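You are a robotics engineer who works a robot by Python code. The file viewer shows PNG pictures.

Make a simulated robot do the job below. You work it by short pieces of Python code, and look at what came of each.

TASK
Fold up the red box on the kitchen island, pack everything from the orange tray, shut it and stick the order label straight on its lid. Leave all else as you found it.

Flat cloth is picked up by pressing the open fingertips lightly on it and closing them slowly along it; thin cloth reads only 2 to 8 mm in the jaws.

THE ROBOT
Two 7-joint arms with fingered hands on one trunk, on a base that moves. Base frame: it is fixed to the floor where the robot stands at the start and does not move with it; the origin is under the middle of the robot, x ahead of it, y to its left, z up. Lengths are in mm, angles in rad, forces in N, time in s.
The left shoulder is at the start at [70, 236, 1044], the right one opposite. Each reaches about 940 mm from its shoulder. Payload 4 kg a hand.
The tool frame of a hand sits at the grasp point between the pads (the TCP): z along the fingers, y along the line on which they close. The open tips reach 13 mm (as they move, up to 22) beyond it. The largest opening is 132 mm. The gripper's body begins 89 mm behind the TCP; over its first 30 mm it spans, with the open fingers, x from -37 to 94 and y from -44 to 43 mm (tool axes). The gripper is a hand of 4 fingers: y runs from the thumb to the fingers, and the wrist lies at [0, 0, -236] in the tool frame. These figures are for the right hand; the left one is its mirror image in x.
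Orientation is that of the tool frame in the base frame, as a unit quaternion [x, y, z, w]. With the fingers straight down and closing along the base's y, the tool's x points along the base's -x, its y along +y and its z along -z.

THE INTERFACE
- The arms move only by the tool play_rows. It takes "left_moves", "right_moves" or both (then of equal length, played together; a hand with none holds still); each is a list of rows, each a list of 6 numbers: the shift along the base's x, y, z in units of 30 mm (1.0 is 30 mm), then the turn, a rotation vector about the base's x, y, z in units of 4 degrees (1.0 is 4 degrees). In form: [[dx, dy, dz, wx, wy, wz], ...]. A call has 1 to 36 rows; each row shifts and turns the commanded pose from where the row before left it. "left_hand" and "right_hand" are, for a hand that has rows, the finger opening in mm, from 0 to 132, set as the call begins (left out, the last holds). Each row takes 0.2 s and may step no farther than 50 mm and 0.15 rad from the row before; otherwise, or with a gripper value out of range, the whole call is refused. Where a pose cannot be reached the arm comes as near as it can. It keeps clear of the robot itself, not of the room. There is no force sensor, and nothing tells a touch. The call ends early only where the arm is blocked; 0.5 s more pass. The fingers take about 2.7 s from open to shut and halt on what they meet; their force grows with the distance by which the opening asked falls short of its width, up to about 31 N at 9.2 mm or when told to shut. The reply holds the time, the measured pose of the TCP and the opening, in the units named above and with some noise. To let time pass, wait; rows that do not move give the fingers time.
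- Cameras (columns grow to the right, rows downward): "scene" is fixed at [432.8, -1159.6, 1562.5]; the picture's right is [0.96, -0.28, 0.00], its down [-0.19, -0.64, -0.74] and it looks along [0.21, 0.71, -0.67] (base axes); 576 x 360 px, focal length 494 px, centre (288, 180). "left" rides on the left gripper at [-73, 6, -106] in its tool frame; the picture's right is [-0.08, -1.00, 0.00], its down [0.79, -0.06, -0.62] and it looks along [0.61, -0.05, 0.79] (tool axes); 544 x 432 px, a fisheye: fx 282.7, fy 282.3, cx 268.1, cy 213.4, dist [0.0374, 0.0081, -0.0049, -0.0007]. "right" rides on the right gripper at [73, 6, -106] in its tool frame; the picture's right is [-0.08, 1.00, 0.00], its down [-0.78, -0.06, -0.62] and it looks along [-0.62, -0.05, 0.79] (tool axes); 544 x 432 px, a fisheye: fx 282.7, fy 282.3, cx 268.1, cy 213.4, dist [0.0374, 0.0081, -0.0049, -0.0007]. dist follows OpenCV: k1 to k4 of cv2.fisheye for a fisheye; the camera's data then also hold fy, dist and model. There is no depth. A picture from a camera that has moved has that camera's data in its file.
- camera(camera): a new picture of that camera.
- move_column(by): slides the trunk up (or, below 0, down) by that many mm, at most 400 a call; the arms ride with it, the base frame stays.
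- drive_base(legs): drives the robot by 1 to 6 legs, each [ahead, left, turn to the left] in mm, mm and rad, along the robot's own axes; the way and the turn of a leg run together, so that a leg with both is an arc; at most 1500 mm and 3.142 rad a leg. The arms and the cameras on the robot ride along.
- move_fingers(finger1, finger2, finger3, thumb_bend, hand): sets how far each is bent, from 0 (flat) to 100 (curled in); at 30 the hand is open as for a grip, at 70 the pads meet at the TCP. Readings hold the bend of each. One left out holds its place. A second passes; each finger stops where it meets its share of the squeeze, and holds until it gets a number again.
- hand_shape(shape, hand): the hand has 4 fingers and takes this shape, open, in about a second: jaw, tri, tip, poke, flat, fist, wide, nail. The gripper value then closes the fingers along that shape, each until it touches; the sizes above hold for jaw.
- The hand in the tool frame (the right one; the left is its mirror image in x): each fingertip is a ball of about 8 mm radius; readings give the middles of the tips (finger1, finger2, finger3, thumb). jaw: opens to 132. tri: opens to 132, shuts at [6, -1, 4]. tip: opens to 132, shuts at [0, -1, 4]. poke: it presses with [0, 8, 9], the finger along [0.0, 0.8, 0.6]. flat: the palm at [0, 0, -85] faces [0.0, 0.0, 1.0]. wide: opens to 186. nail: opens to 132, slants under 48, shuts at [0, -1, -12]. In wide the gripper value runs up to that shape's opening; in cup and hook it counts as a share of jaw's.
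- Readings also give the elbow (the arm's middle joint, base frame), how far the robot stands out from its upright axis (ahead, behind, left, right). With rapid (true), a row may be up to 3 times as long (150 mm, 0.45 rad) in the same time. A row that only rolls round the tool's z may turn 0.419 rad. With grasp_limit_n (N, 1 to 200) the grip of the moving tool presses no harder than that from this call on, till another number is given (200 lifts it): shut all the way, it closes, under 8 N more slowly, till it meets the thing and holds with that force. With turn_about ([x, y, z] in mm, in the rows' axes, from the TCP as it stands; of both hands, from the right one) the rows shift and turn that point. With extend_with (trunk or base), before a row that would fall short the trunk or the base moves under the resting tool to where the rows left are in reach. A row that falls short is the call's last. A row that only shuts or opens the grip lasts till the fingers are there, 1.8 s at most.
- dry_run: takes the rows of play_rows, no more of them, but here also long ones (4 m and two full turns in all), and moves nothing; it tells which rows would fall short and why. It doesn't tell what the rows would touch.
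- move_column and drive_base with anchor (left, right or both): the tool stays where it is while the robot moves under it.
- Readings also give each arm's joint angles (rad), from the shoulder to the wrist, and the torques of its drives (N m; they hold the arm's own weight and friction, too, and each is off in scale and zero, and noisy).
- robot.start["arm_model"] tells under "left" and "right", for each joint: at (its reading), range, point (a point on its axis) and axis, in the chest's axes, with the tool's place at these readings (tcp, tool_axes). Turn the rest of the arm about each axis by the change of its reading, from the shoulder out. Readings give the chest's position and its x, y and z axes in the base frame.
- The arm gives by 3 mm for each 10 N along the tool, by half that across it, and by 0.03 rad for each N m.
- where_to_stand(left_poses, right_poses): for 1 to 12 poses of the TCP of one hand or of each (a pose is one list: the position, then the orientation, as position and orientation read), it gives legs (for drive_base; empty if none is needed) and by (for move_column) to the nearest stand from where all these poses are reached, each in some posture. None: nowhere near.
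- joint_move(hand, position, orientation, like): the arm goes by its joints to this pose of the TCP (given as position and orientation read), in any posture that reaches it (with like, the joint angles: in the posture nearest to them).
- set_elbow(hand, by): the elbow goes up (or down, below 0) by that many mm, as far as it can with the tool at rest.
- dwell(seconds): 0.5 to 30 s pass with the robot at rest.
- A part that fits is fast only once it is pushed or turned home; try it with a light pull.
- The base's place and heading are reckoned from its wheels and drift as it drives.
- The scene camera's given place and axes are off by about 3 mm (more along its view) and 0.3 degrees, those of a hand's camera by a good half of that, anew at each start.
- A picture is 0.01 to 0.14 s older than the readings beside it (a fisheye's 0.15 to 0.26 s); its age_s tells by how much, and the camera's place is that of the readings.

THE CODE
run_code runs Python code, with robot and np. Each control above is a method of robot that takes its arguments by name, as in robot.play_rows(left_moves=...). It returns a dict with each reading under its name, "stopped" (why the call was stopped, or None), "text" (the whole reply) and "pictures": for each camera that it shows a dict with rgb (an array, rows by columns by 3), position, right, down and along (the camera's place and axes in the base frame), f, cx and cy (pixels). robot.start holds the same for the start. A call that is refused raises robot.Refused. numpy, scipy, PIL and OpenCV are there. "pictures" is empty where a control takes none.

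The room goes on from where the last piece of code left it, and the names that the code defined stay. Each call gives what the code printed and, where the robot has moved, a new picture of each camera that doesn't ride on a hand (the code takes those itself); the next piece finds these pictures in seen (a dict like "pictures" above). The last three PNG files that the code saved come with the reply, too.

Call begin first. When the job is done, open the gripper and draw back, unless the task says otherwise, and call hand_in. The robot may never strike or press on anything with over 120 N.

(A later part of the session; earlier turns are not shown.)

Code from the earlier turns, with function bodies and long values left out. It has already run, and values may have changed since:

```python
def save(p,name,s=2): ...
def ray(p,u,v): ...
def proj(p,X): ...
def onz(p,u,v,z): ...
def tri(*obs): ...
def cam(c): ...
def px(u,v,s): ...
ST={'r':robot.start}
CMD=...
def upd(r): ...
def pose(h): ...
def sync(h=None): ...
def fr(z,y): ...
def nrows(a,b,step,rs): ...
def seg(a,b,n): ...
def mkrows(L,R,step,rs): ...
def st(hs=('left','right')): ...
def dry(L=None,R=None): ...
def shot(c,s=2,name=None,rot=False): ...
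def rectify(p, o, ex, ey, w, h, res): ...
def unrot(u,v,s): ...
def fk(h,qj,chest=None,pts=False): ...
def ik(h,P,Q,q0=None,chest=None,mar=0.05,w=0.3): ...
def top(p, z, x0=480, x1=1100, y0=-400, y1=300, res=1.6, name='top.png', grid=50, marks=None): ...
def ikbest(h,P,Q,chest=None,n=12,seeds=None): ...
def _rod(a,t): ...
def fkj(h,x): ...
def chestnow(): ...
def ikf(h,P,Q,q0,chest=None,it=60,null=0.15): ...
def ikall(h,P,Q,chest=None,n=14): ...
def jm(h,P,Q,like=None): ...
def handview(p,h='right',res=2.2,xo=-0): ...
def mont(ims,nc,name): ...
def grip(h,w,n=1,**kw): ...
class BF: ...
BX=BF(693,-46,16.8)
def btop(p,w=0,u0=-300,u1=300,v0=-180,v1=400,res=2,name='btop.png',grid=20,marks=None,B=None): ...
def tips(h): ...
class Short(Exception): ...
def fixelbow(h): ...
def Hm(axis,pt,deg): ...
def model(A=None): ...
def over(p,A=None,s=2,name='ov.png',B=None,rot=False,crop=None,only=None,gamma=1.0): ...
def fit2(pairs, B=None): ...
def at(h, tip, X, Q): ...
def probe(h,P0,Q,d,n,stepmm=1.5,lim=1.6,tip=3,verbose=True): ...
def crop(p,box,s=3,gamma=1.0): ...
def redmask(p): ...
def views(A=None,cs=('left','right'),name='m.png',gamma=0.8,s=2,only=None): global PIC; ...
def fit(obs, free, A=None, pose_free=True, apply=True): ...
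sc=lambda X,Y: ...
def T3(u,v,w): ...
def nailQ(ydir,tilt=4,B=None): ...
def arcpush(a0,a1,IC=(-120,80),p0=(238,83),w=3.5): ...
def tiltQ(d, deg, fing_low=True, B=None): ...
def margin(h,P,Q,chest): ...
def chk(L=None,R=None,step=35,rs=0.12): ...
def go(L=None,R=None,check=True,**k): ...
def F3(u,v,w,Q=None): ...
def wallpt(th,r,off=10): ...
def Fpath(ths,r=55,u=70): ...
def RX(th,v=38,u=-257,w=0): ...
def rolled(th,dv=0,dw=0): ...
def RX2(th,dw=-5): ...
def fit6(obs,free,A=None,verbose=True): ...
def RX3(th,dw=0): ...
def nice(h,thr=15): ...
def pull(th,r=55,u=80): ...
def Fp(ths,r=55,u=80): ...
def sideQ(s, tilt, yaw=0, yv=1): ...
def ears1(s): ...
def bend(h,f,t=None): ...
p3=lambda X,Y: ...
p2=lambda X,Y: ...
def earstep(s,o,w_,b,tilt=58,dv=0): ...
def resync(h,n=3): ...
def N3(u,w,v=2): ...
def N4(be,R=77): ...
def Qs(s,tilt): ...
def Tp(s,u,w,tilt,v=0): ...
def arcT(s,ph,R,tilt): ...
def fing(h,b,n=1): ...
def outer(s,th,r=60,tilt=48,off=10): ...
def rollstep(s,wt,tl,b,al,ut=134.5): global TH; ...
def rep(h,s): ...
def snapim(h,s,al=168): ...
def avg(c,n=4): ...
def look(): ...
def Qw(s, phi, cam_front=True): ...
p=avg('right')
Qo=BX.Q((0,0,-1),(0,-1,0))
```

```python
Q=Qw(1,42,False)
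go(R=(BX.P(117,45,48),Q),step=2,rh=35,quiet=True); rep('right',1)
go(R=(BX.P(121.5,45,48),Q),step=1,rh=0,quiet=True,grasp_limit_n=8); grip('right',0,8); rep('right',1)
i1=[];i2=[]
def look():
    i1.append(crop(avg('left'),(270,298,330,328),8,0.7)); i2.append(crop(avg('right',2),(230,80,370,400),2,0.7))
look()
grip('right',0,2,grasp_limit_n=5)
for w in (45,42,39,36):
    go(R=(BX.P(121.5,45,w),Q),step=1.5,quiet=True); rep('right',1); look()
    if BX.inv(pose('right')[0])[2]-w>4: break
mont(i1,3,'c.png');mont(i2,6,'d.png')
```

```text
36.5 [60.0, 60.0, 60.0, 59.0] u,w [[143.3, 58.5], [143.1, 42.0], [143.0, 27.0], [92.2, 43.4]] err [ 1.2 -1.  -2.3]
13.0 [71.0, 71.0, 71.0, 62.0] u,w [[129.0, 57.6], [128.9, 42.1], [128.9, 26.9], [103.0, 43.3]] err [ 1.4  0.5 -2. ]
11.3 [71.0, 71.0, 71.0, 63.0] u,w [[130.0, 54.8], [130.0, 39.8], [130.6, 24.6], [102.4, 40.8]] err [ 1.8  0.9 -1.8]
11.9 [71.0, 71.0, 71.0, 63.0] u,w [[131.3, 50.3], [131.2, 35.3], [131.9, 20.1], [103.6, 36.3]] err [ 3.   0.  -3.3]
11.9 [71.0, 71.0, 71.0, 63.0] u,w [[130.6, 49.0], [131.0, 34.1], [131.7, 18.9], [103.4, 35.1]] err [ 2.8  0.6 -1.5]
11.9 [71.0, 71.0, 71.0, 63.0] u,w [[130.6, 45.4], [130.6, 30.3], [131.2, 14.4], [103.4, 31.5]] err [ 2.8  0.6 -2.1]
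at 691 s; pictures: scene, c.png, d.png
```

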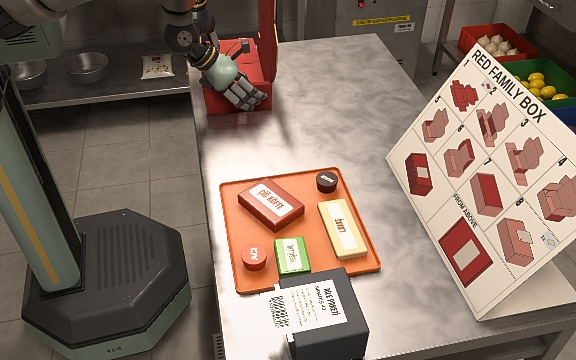

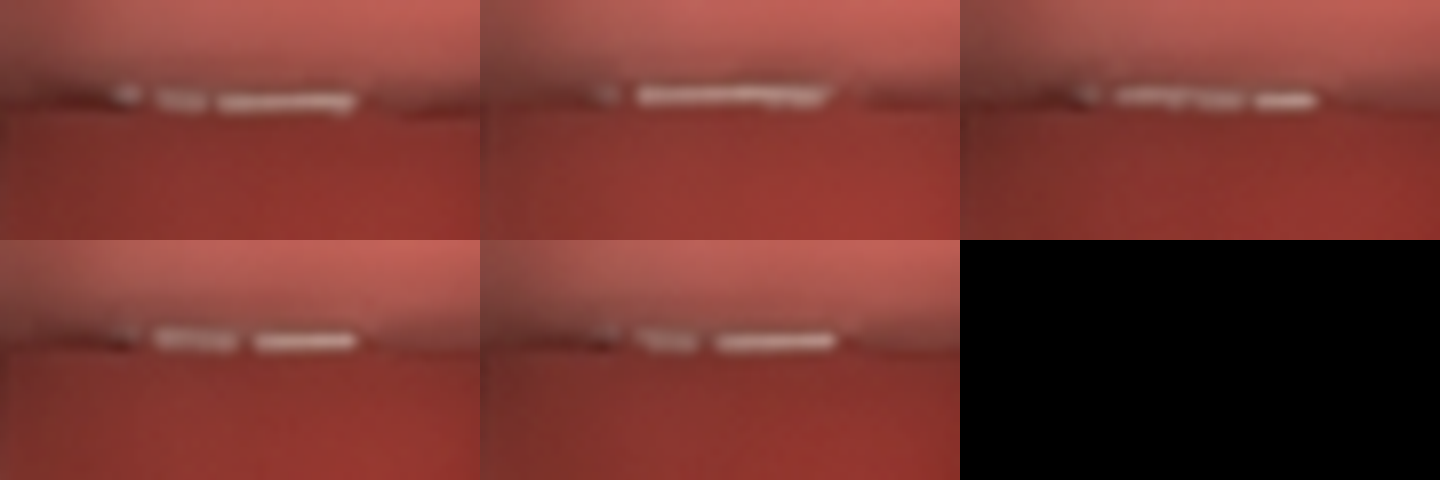

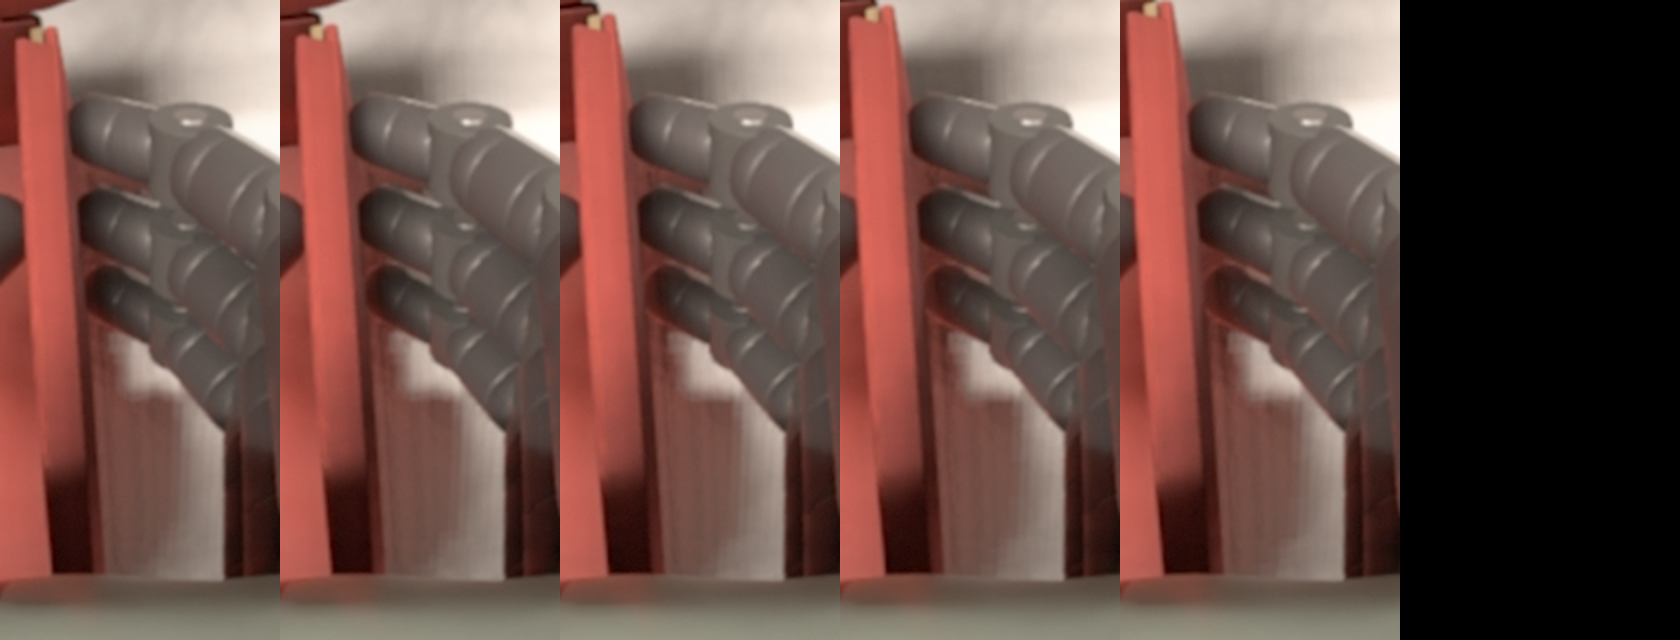

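```python
i1=[];i2=[]
go(R=(BX.P(124.5,45,39),Q),step=1,quiet=True,grasp_limit_n=14,rh=0); grip('right',0,8); rep('right',1); look()
grip('right',0,2,grasp_limit_n=6)
for phi in (44,46,48,50,52):
    Q=Qw(1,phi,False)
    go(R=(BX.P(124.5,45,39),Q),step=1.5,rs=0.015,quiet=True); print(phi,np.degrees((pose('right')[1]*Q.inv()).as_rotvec()),np.round(ST['r']['right_joint torques'],1)); rep('right',1); look()
    if BX.inv(pose('right')[0])[2]-39>1: break
mont(i1,3,'c.png');mont(i2,6,'d.png')
```

```text
9.1 [72.0, 72.0, 72.0, 63.0] u,w [[129.1, 49.3], [130.2, 32.9], [129.4, 18.3], [107.3, 35.6]] err [ 0.8  1.  -2.4]
44 [-0.5  0.1  0.1] [17.4 -1.6  8.2  0.1 -0.3 -0.9  0. ]
8.5 [71.0, 71.0, 71.0, 63.0] u,w [[131.2, 49.9], [130.3, 34.2], [129.0, 17.6], [105.8, 35.1]] err [ 1.  -0.6 -1.9]
46 [-0.2  0.5  0. ] [16.9 -2.   8.2  0.6 -0.  -0.8  0. ]
8.4 [71.0, 71.0, 71.0, 63.0] u,w [[131.0, 49.9], [130.0, 33.8], [130.1, 16.6], [106.5, 35.0]] err [ 0.7 -0.9 -2.4]
48 [-0.4  0.2  0.3] [17.6 -1.5  8.  -0.4 -0.5 -1.2  0.1]
8.4 [71.0, 71.0, 72.0, 63.0] u,w [[131.1, 51.1], [129.1, 33.8], [129.3, 16.9], [104.4, 34.8]] err [ 0.9 -0.7 -1.9]
50 [-0.3  0.6  0.4] [16.6 -0.8  6.7  0.4 -0.2 -0.5  0. ]
8.3 [71.0, 71.0, 72.0, 63.0] u,w [[131.2, 51.7], [129.2, 34.0], [129.4, 16.7], [104.5, 35.0]] err [ 1.  -0.7 -1.8]
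52 [-0.1  1.4  0.4] [13.4 -3.2  7.4  1.   0.6 -0.6  0.1]
7.8 [71.0, 71.0, 71.0, 63.0] u,w [[129.7, 53.8], [130.0, 37.0], [130.1, 19.4], [106.0, 37.1]] err [ 0.3 -2.1  0.7]
at 700 s; pictures: scene, c.png, d.png
```

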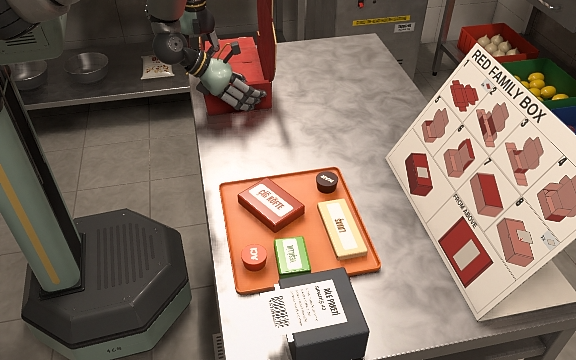

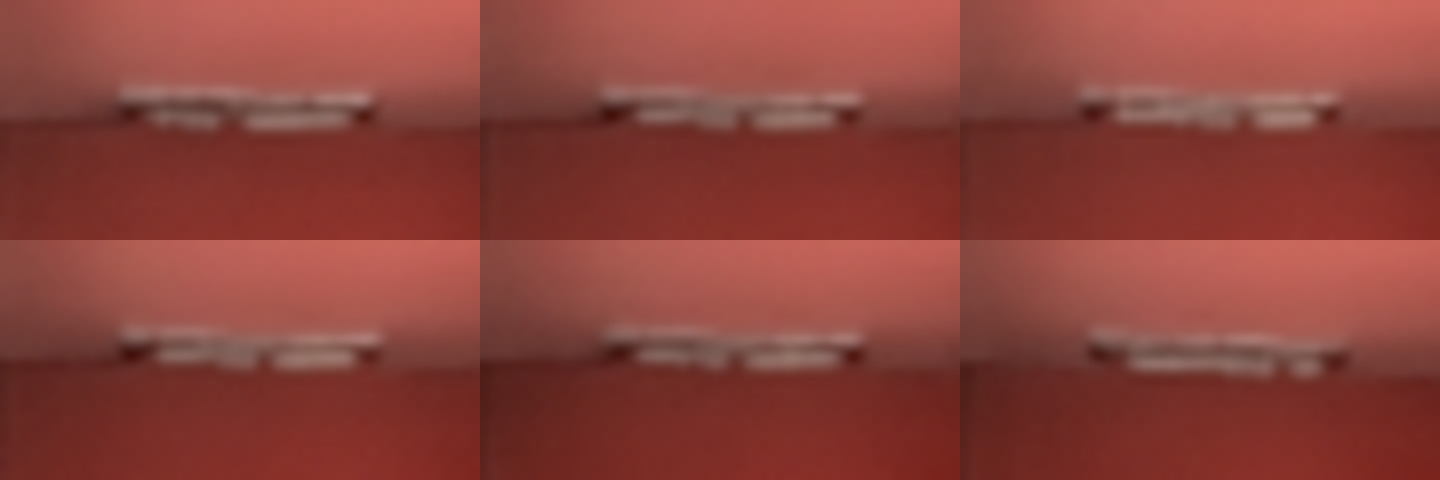

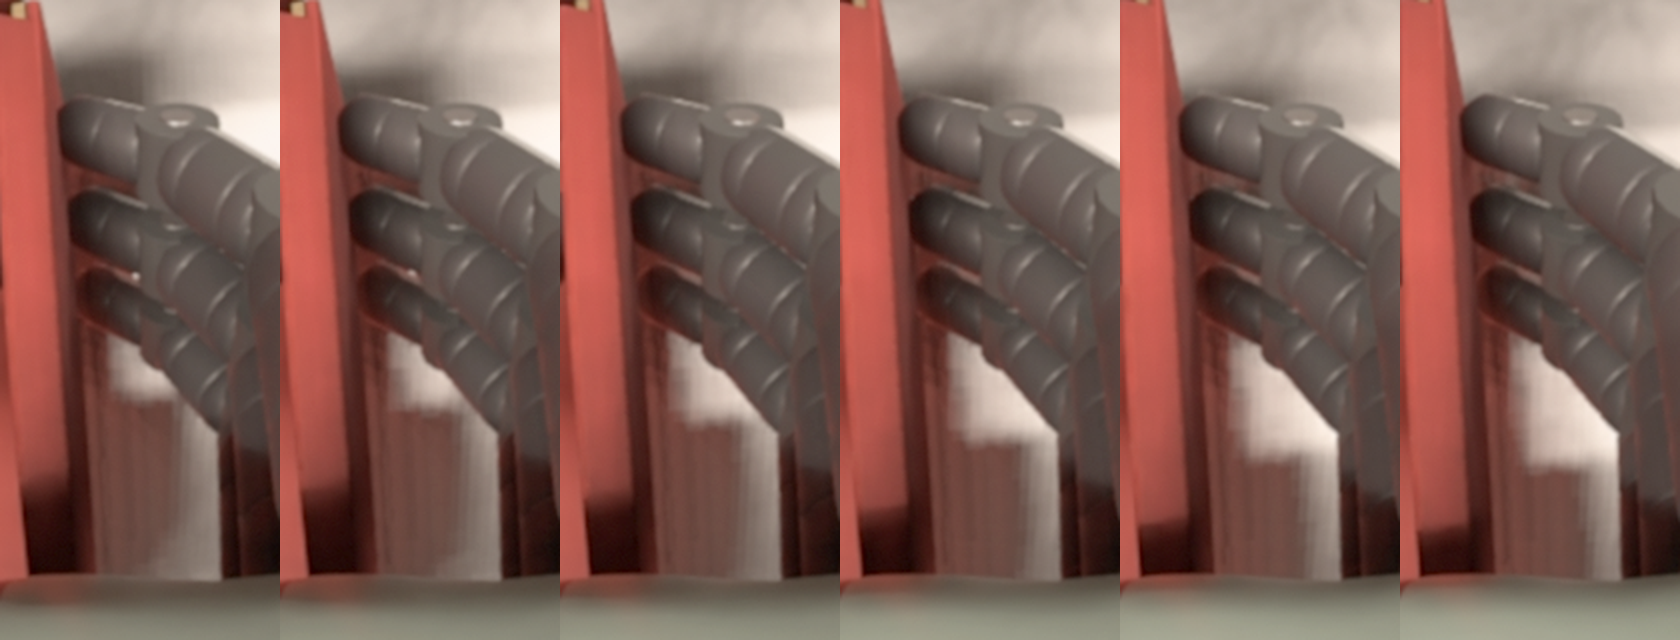

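```python
p=avg('scene');crop(p,(175,30,295,125),10,0.7).save('c.png')
p=avg('left');crop(p,(180,250,460,432),4,0.6).save('d.png')
P,Qq=pose('right')
for t in ((-37,0,-89),(-40,0,-119),(-65,0,-140),(-65,0,-170)): print(t,BX.inv(P+Qq.apply(t)))
```

```text
(-37, 0, -89) [125.3 -49.3  67.6]
(-40, 0, -119) [125.3 -74.4  84.4]
(-65, 0, -140) [ 125.6 -106.5   78.4]
(-65, 0, -170) [ 125.7 -129.7   97.4]
at 700 s; pictures: c.png, d.png
```

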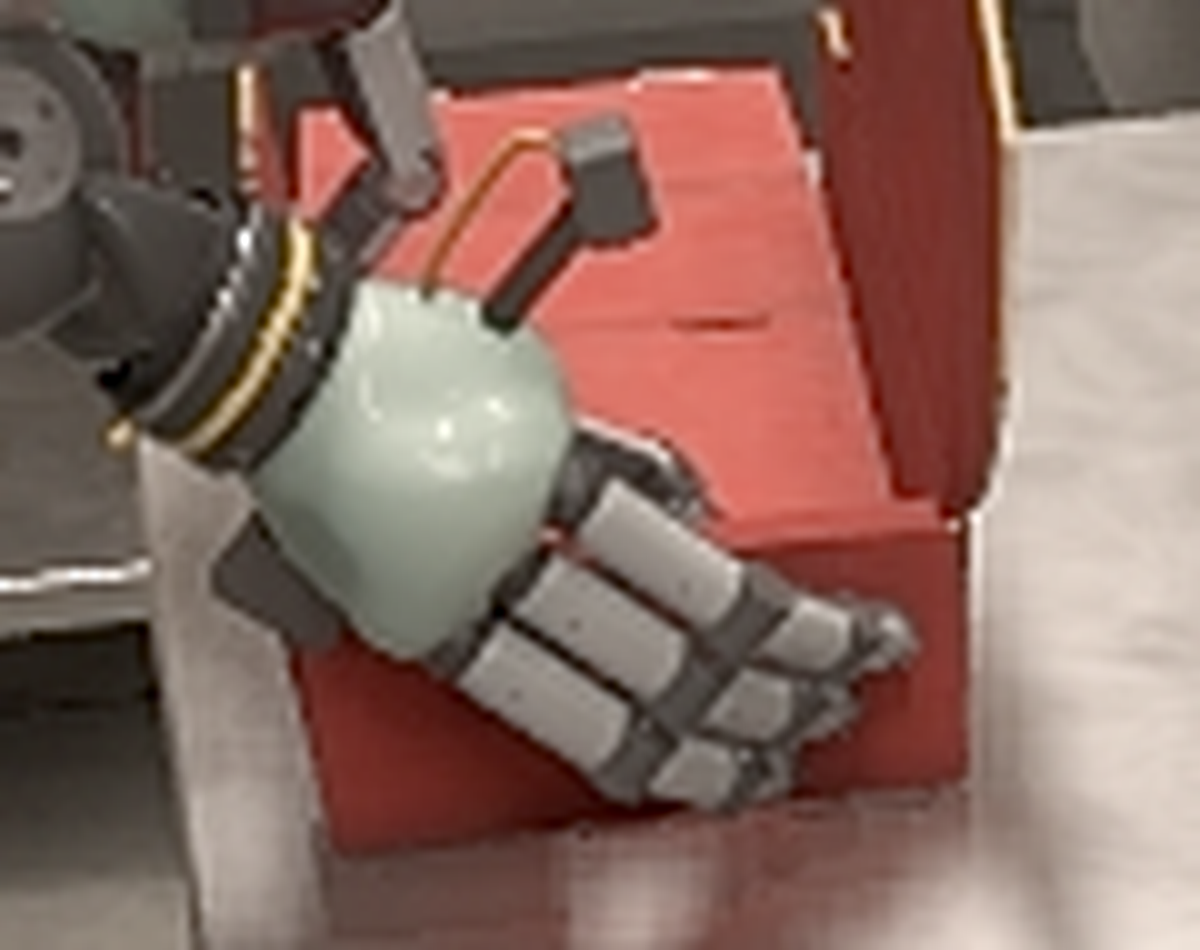

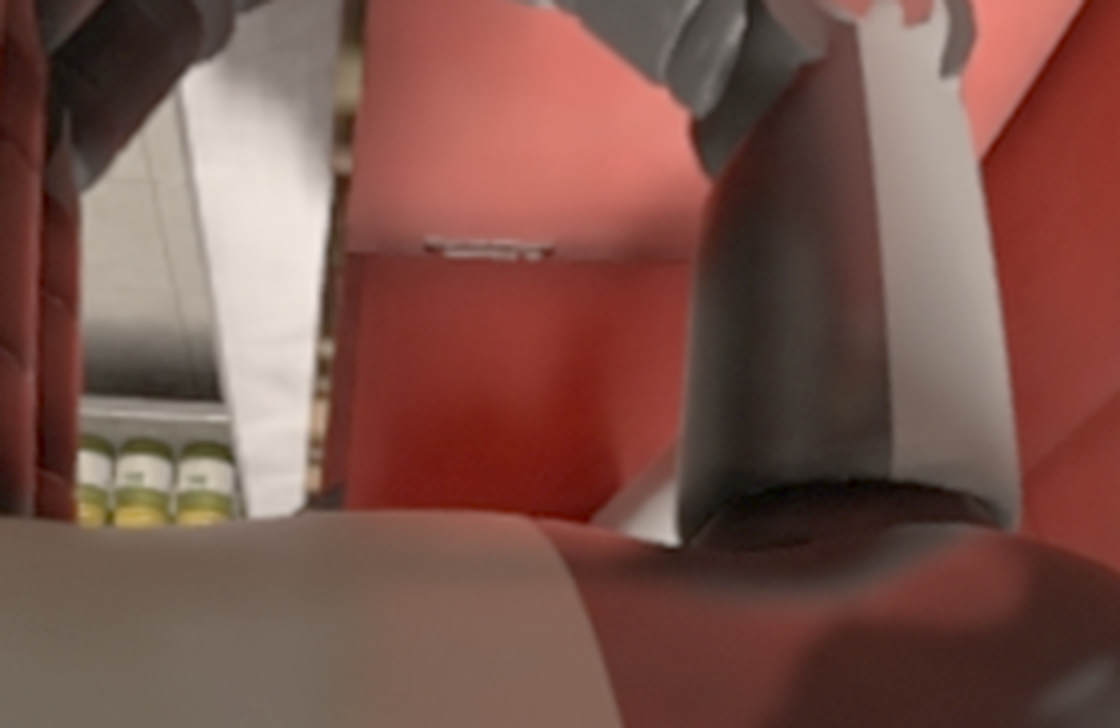

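```python
i1=[];i2=[]
go(R=(BX.P(124.5,45,39),Qw(1,48,False)),step=1.5,rs=0.03,quiet=True)
grip('right',0,2,grasp_limit_n=3)
go(R=(BX.P(124.5,27,39),Qw(1,48,False)),step=2,rs=0.03,quiet=True); rep('right',1)
grip('right',0,5,grasp_limit_n=7); rep('right',1); look()
for phi in (50,52,54,56,58):
    Q=Qw(1,phi,False)
    go(R=(BX.P(124.5,27,39),Q),step=1.5,rs=0.015,quiet=True); print(phi,np.degrees((pose('right')[1]*Q.inv()).as_rotvec()),np.round(ST['r']['right_joint torques'],1)); rep('right',1); look()
    if BX.inv(pose('right')[0])[2]-39>1: break
mont(i1,3,'c.png')
p=avg('scene');crop(p,(175,30,295,125),8,0.7).save('e.png')
p=avg('left');crop(p,(180,250,460,432),4,0.6).save('d.png')
```

```text
7.2 [71.0, 71.0, 71.0, 63.0] u,w [[132.0, 50.6], [132.6, 34.1], [132.7, 16.3], [106.6, 35.5]] err [ 1.9  1.6 -1.2]
6.8 [71.0, 71.0, 71.0, 64.0] u,w [[131.4, 51.0], [131.4, 34.0], [131.9, 17.2], [108.5, 35.6]] err [ 2.3  1.7 -1.4]
50 [-0.5  0.5  0.3] [15.5 -2.2  8.3  1.3  0.5 -1.1 -0. ]
6.8 [71.0, 71.0, 71.0, 64.0] u,w [[132.1, 52.4], [130.9, 34.8], [131.6, 17.7], [108.0, 36.3]] err [ 1.8  1.1 -0.7]
52 [-0.3  1.1  0.3] [13.7 -1.5  8.   1.9  1.  -1.1 -0. ]
6.5 [71.0, 71.0, 71.0, 64.0] u,w [[131.4, 52.8], [131.9, 35.2], [131.8, 17.6], [108.3, 36.6]] err [ 2.1  1.4 -0.5]
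54 [0.1 1.7 0.3] [10.6 -2.8  7.   1.8  1.  -0.7  0.1]
6.5 [71.0, 71.0, 71.0, 64.0] u,w [[132.0, 53.3], [132.3, 35.5], [131.9, 17.7], [108.5, 37.2]] err [ 2.3 -1.7 -0.1]
56 [0.3 3.2 0.5] [11.9 -2.4  7.7  1.1  1.  -1.3  0.1]
6.5 [71.0, 71.0, 71.0, 64.0] u,w [[130.7, 54.9], [131.0, 36.9], [130.7, 19.0], [107.3, 38.6]] err [ 1.1 -0.8  1.3]
at 709 s; pictures: scene, c.png, e.png, d.png
```

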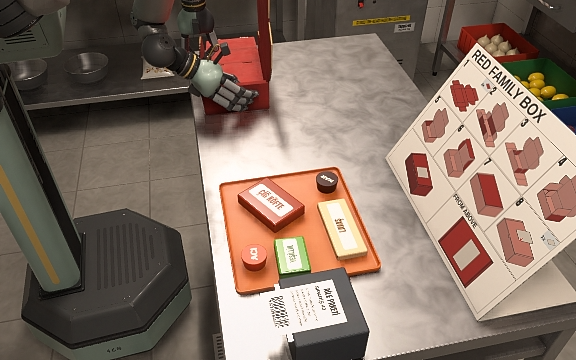

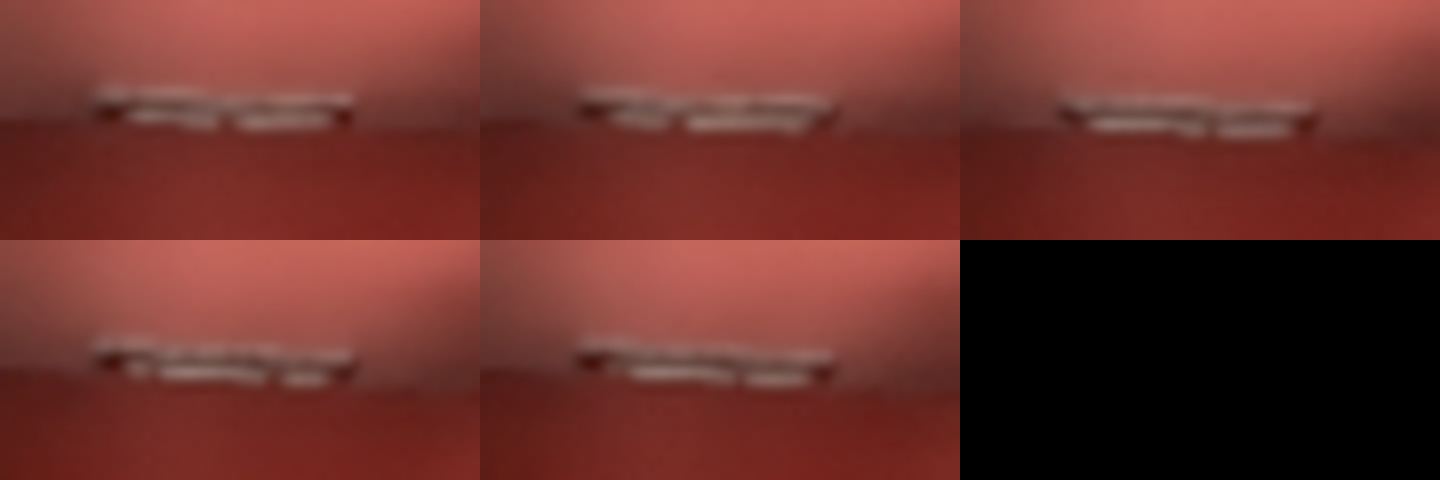

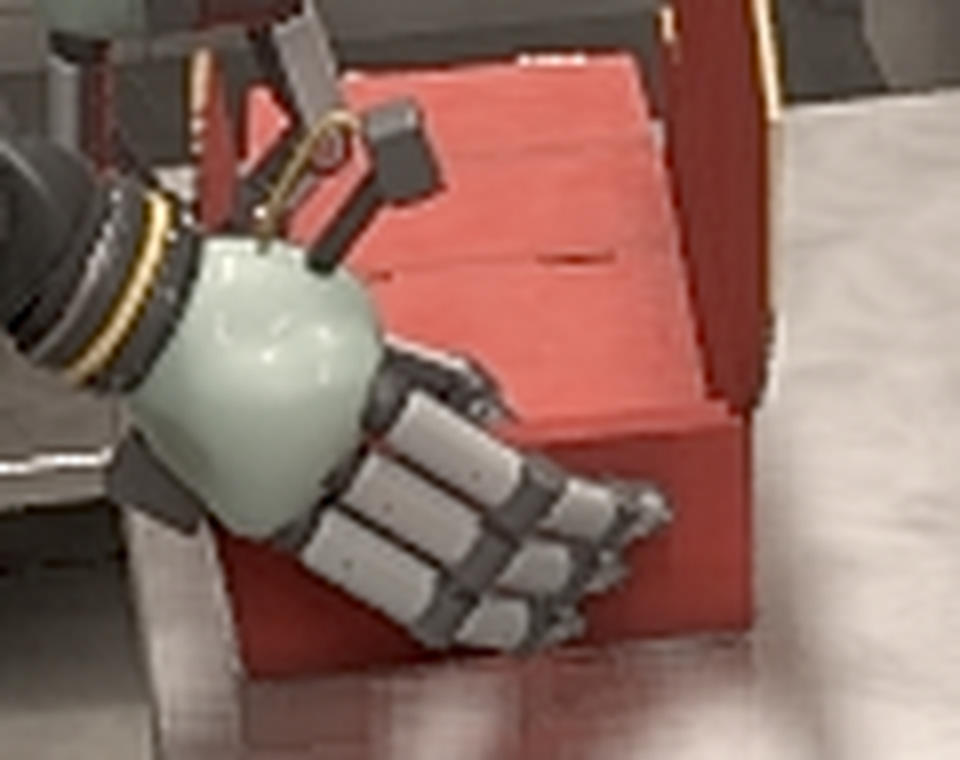

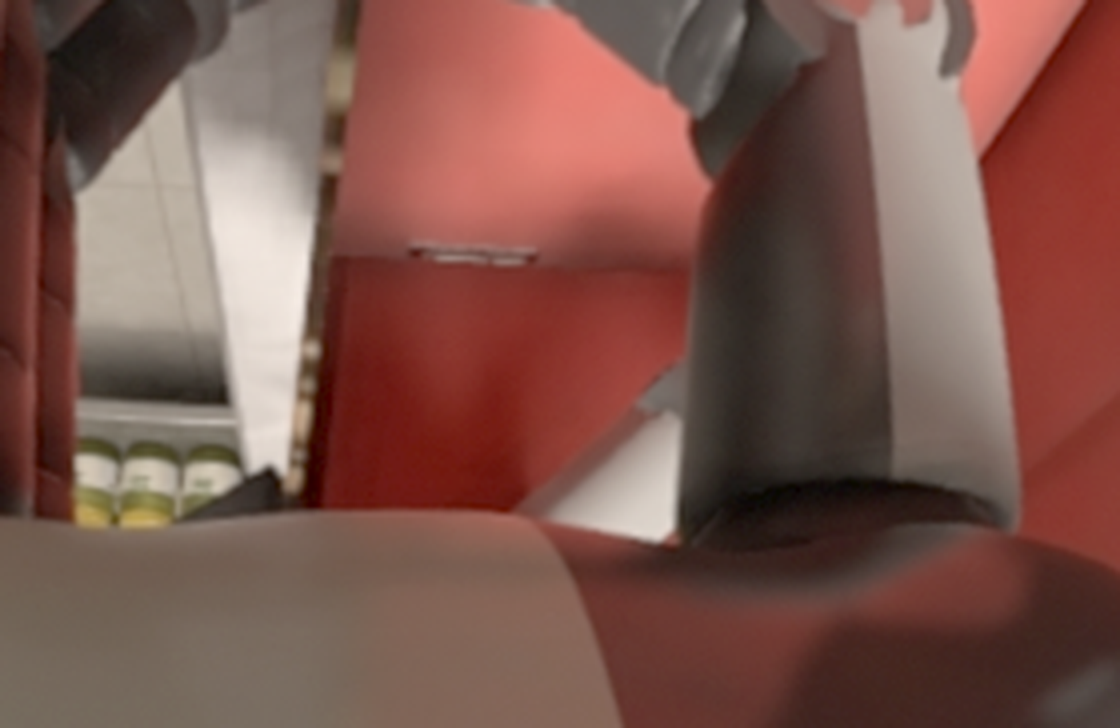

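```python
i1=[];i2=[]
def err(h='right'):
    return np.round(np.degrees((pose(h)[1]*CMD[h][1].inv()).as_rotvec()),1).tolist()
go(R=(BX.P(124.5,27,39),Qw(1,49,False)),step=1.5,rs=0.03,quiet=True); look()
for tb in (62,61):
    upd(robot.move_fingers(hand='right',thumb_bend=tb)); rep('right',1); look()
go(R=(BX.P(124.5,27,39),Qw(1,55,False)),step=1.5,rs=0.02,quiet=True); print(err()); rep('right',1); look()
mont(i1,3,'c.png')
```

```text
23.2 [70.0, 70.0, 70.0, 60.0] u,w [[129.3, 50.3], [130.0, 33.5], [130.7, 16.4], [100.6, 35.7]] err [ 0.   2.4 -1.8]
22.8 [70.0, 70.0, 70.0, 62.0] u,w [[129.2, 50.2], [129.9, 33.4], [130.7, 16.3], [101.4, 33.6]] err [-0.   2.2 -1.9]
[0.5, 3.0, 0.5]
25.9 [70.0, 70.0, 70.0, 59.0] u,w [[130.9, 55.1], [131.1, 35.9], [129.8, 18.7], [96.7, 38.1]] err [-0.7  0.7  1.3]
at 714 s; pictures: scene, c.png
```

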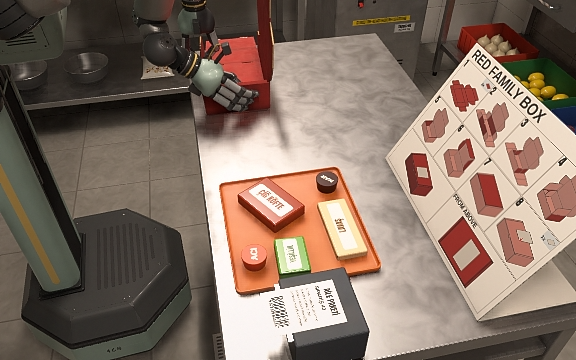

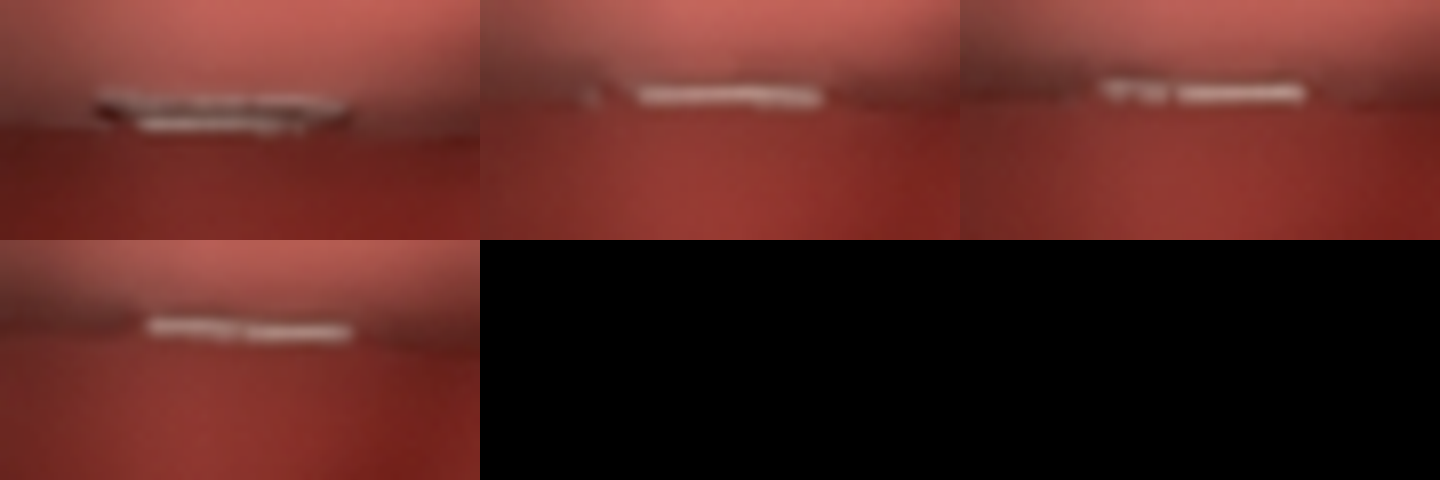

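```python
i1=[];i2=[]
for tb in (63,65,67,69,71,74):
    upd(robot.move_fingers(hand='right',thumb_bend=tb)); print(tb,err()); rep('right',1); look()
mont(i1,3,'c.png');mont(i2,6,'d.png')
```

```text
63 [0.4, 2.9, 0.6]
22.6 [70.0, 70.0, 70.0, 63.0] u,w [[130.8, 55.2], [131.0, 36.0], [129.8, 18.8], [100.8, 37.2]] err [-0.8  0.4  1.4]
65 [0.4, 2.9, 0.7]
18.0 [70.0, 70.0, 70.0, 65.0] u,w [[130.4, 55.2], [130.6, 36.0], [130.2, 18.7], [105.4, 37.6]] err [-1.2  0.4  1.4]
67 [0.5, 2.9, 0.8]
17.6 [70.0, 70.0, 70.0, 67.0] u,w [[129.5, 54.5], [129.7, 35.3], [129.3, 17.9], [106.2, 35.8]] err [-2.1 -2.1  0.7]
69 [0.6, 2.9, 1.1]
17.7 [70.0, 70.0, 70.0, 68.0] u,w [[130.4, 54.0], [129.3, 35.4], [128.9, 18.0], [107.0, 37.5]] err [-2.5 -2.2  0.8]
71 [0.5, 3.0, 0.6]
18.2 [70.0, 70.0, 70.0, 67.0] u,w [[129.8, 54.0], [130.0, 35.3], [129.5, 18.0], [106.2, 37.0]] err [-1.9 -2.2  0.7]
74 [0.6, 3.0, 0.9]
17.9 [70.0, 70.0, 70.0, 67.0] u,w [[129.8, 53.9], [129.7, 35.3], [129.2, 18.0], [106.1, 36.7]] err [-2.2 -2.3  0.7]
at 719 s; pictures: scene, c.png, d.png
```

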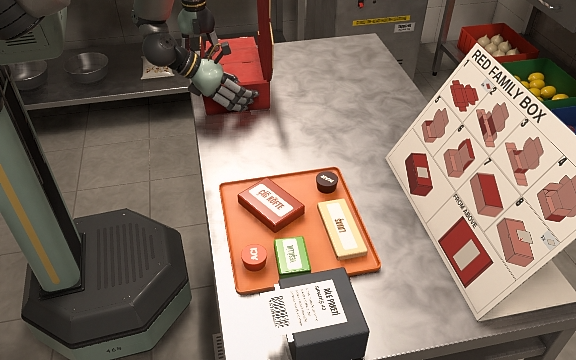

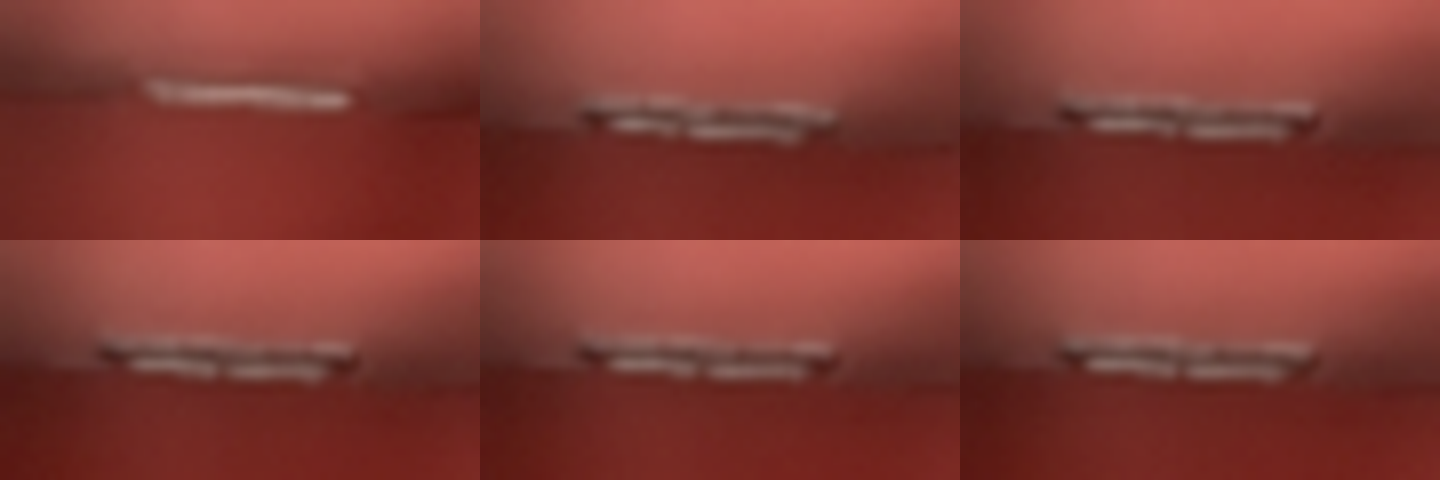

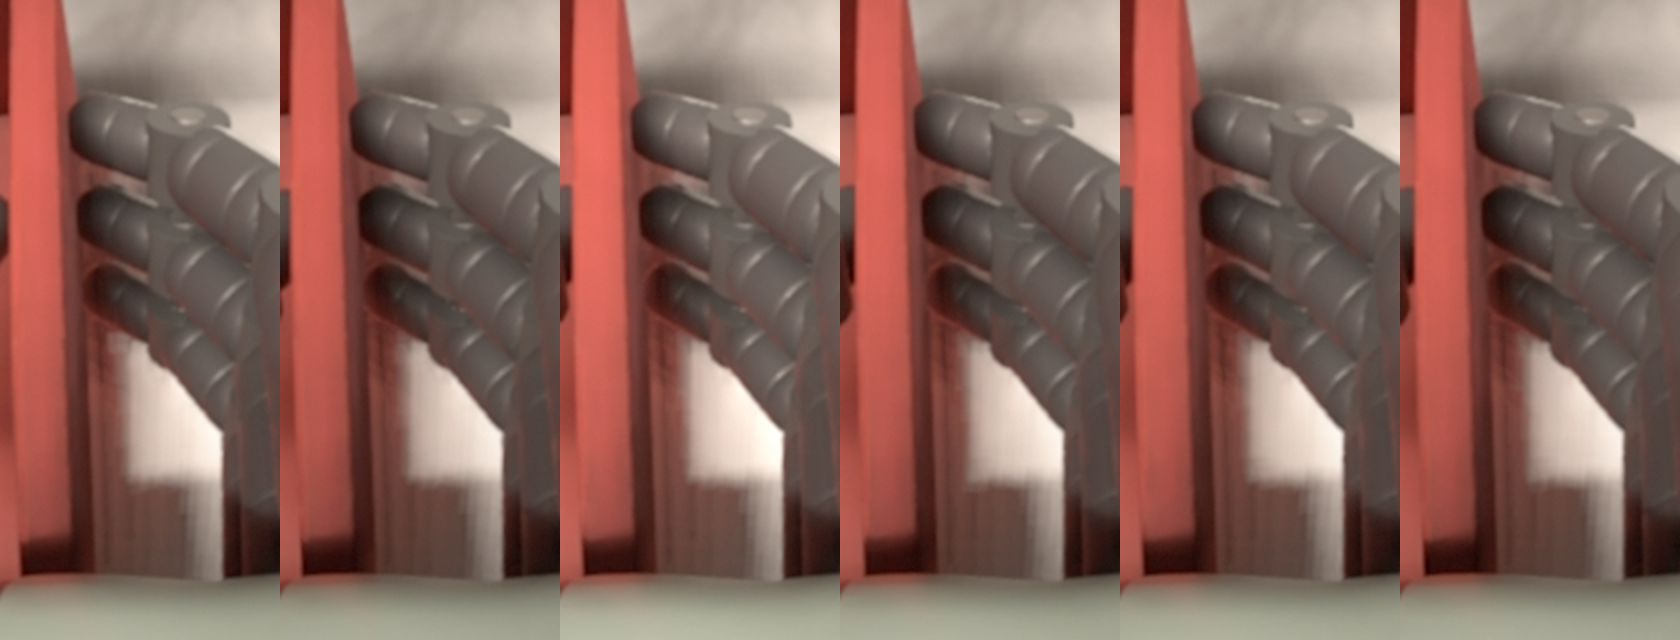

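```python
i1=[];i2=[]
for tb in (66,65,64.5,64,63.5,63,62.5,62,61.5):
    upd(robot.move_fingers(hand='right',thumb_bend=tb)); print(tb,err(),end=' '); rep('right',1); look()
mont(i1,3,'c.png')
```

```text
66 [0.4, 3.0, 0.6] 20.1 [70.0, 70.0, 70.0, 64.0] u,w [[131.7, 54.9], [132.2, 36.2], [131.8, 18.9], [105.5, 39.1]] err [ 0.4 -2.1  1.6]
65 [0.4, 3.0, 0.6] 18.5 [70.0, 70.0, 70.0, 66.0] u,w [[131.6, 54.9], [132.1, 36.2], [131.7, 18.9], [107.2, 38.6]] err [ 0.3 -2.2  1.6]
64.5 [0.4, 3.0, 0.6] 23.1 [70.0, 70.0, 70.0, 61.0] u,w [[131.8, 54.8], [132.3, 36.1], [131.9, 18.8], [102.1, 39.4]] err [ 0.5 -2.2  1.5]
64 [0.5, 3.0, 0.6] 19.7 [70.0, 70.0, 70.0, 66.0] u,w [[131.7, 54.8], [132.2, 36.1], [131.7, 18.8], [105.9, 37.5]] err [ 0.4 -2.3  1.5]
63.5 [0.5, 3.0, 0.6] 25.3 [70.0, 70.0, 70.0, 60.0] u,w [[131.8, 54.8], [132.3, 36.1], [131.8, 18.8], [99.0, 38.4]] err [ 0.5 -2.3  1.5]
63 [0.5, 3.0, 0.6] 20.4 [70.0, 70.0, 70.0, 64.0] u,w [[131.7, 54.8], [132.2, 36.1], [131.8, 18.8], [104.7, 38.0]] err [ 0.4 -2.4  1.5]
62.5 [0.4, 2.9, 0.6] 24.3 [70.0, 70.0, 70.0, 60.0] u,w [[131.9, 54.9], [132.4, 36.1], [132.0, 18.8], [100.3, 38.7]] err [ 0.6 -2.4  1.5]
62 [0.5, 3.0, 0.6] 22.1 [70.0, 70.0, 70.0, 64.0] u,w [[131.8, 54.8], [132.3, 36.1], [131.9, 18.8], [102.7, 37.3]] err [ 0.5 -2.4  1.5]
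61.5 [0.4, 3.0, 0.5] 27.1 [70.0, 70.0, 70.0, 59.0] u,w [[132.0, 54.7], [132.5, 36.0], [132.0, 18.7], [97.0, 38.0]] err [ 0.6 -2.5  1.4]
at 728 s; pictures: scene, c.png
```

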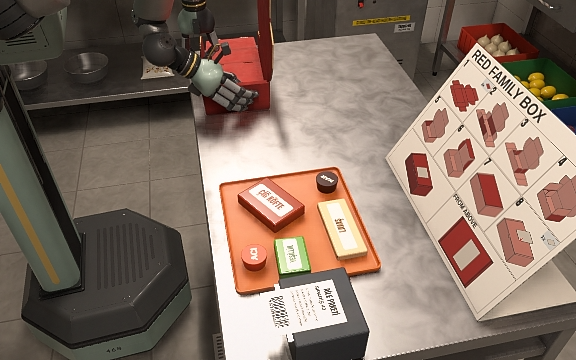

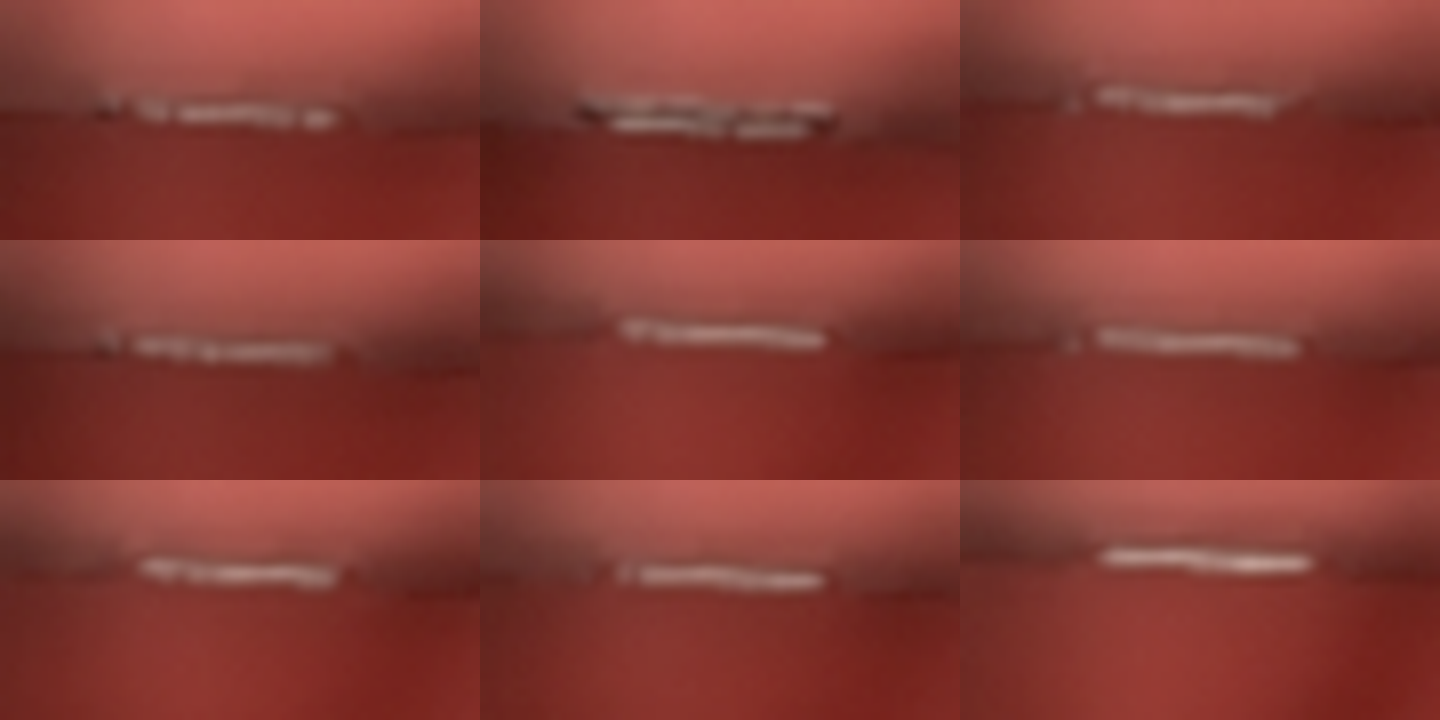

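```python
i1=[];i2=[]
go(R=(BX.P(124.5,27,39),Qw(1,47,False)),step=1.5,rs=0.03,quiet=True)
bend('right',60,61)
go(R=(BX.P(114,30,39),Qw(1,47,False)),step=2,rs=0.03,quiet=True); rep('right',1)
bend('right',64,71); rep('right',1); look()
for phi in (49,51,53,55,57):
    go(R=(BX.P(114,30,39),Qw(1,phi,False)),step=1.5,rs=0.02,quiet=True); print(phi,err(),end=' '); rep('right',1); look()
mont(i1,3,'c.png')
views({},('right',),0.7)
```

```text
41.9 [61.0, 61.0, 61.0, 60.0] u,w [[135.9, 50.7], [136.7, 34.2], [136.9, 17.8], [85.4, 34.3]] err [ 0.2  2.2 -1. ]
30.4 [64.0, 64.0, 64.0, 66.0] u,w [[132.1, 50.7], [132.3, 34.0], [132.0, 16.9], [93.0, 33.8]] err [ 0.4  1.8 -0.7]
49 [0.2, 1.5, 0.2] 29.3 [64.0, 64.0, 64.0, 66.0] u,w [[133.0, 50.6], [132.7, 33.4], [132.2, 15.7], [93.9, 33.5]] err [ 0.8  1.4 -1.4]
51 [-0.2, 2.0, 0.1] 29.1 [64.0, 64.0, 64.0, 67.0] u,w [[131.0, 51.2], [130.7, 33.7], [130.4, 15.6], [93.6, 33.0]] err [-1.2  1.8 -1.4]
53 [-0.1, 2.6, 0.0] 27.8 [64.0, 64.0, 64.0, 68.0] u,w [[132.7, 54.2], [131.6, 36.6], [130.9, 16.7], [96.8, 35.0]] err [-0.7  1.2  0. ]
55 [-0.2, 3.4, -0.3] 26.3 [63.0, 63.0, 63.0, 69.0] u,w [[130.8, 54.9], [131.2, 36.3], [131.6, 20.1], [98.0, 36.9]] err [-1.6 -1.   1.4]
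57 [-0.2, 4.1, -0.5] 23.8 [63.0, 63.0, 63.0, 70.0] u,w [[130.7, 57.9], [131.3, 40.0], [131.0, 21.5], [99.4, 38.6]] err [-1.9 -0.8  3.4]
at 738 s; pictures: scene, c.png, ov_right.png
```

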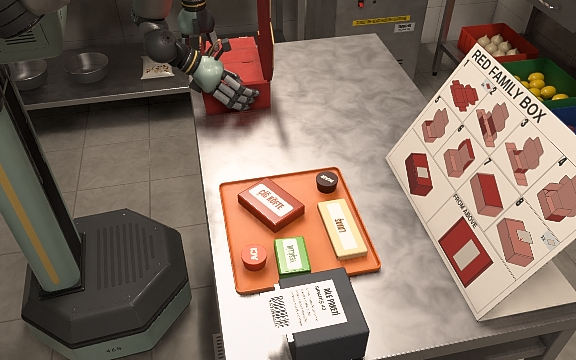

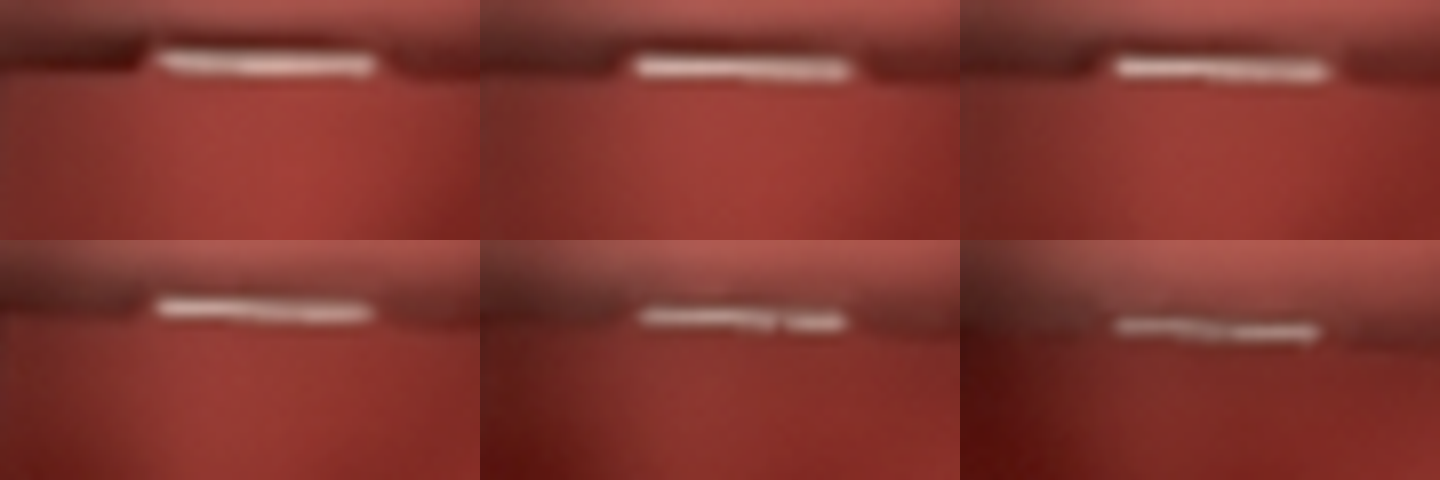

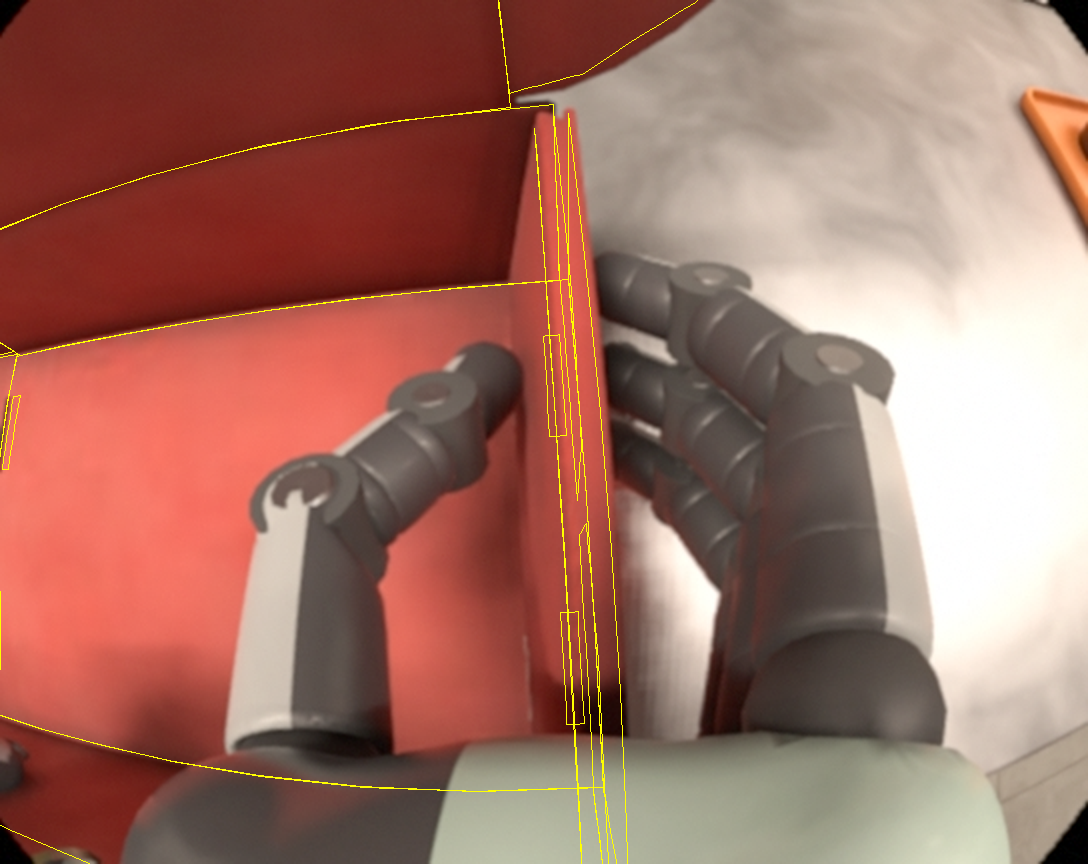

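```python
i1=[];i2=[]
upd(robot.play_rows(right_moves=[[0.]*6],grasp_limit_n=200)); rep('right',1)
for tb in (72,74,76):
    upd(robot.move_fingers(hand='right',thumb_bend=tb)); print(tb,err(),end=' '); rep('right',1); look()
mont(i1,3,'c.png')
views({},('right',),0.7)
```

```text
23.0 [63.0, 63.0, 64.0, 70.0] u,w [[130.5, 56.7], [131.2, 39.1], [131.3, 21.6], [101.3, 37.9]] err [-1.9 -0.9  3.2]
72 [-0.3, 4.0, -0.8] 17.9 [63.0, 63.0, 63.0, 69.0] u,w [[130.0, 56.8], [130.2, 37.6], [130.5, 18.7], [106.8, 42.5]] err [-2.9 -1.4  2.1]
74 [-0.2, 3.9, -1.0] 17.0 [63.0, 63.0, 63.0, 70.0] u,w [[130.6, 55.6], [130.8, 37.5], [131.6, 19.2], [108.0, 38.0]] err [-2.6  0.3  1.3]
76 [-0.5, 3.9, -1.5] 18.1 [64.0, 64.0, 64.0, 67.0] u,w [[130.8, 56.2], [131.3, 38.0], [131.8, 18.4], [108.3, 42.4]] err [-1.  -0.4  1.6]
at 742 s; pictures: scene, c.png, ov_right.png
```

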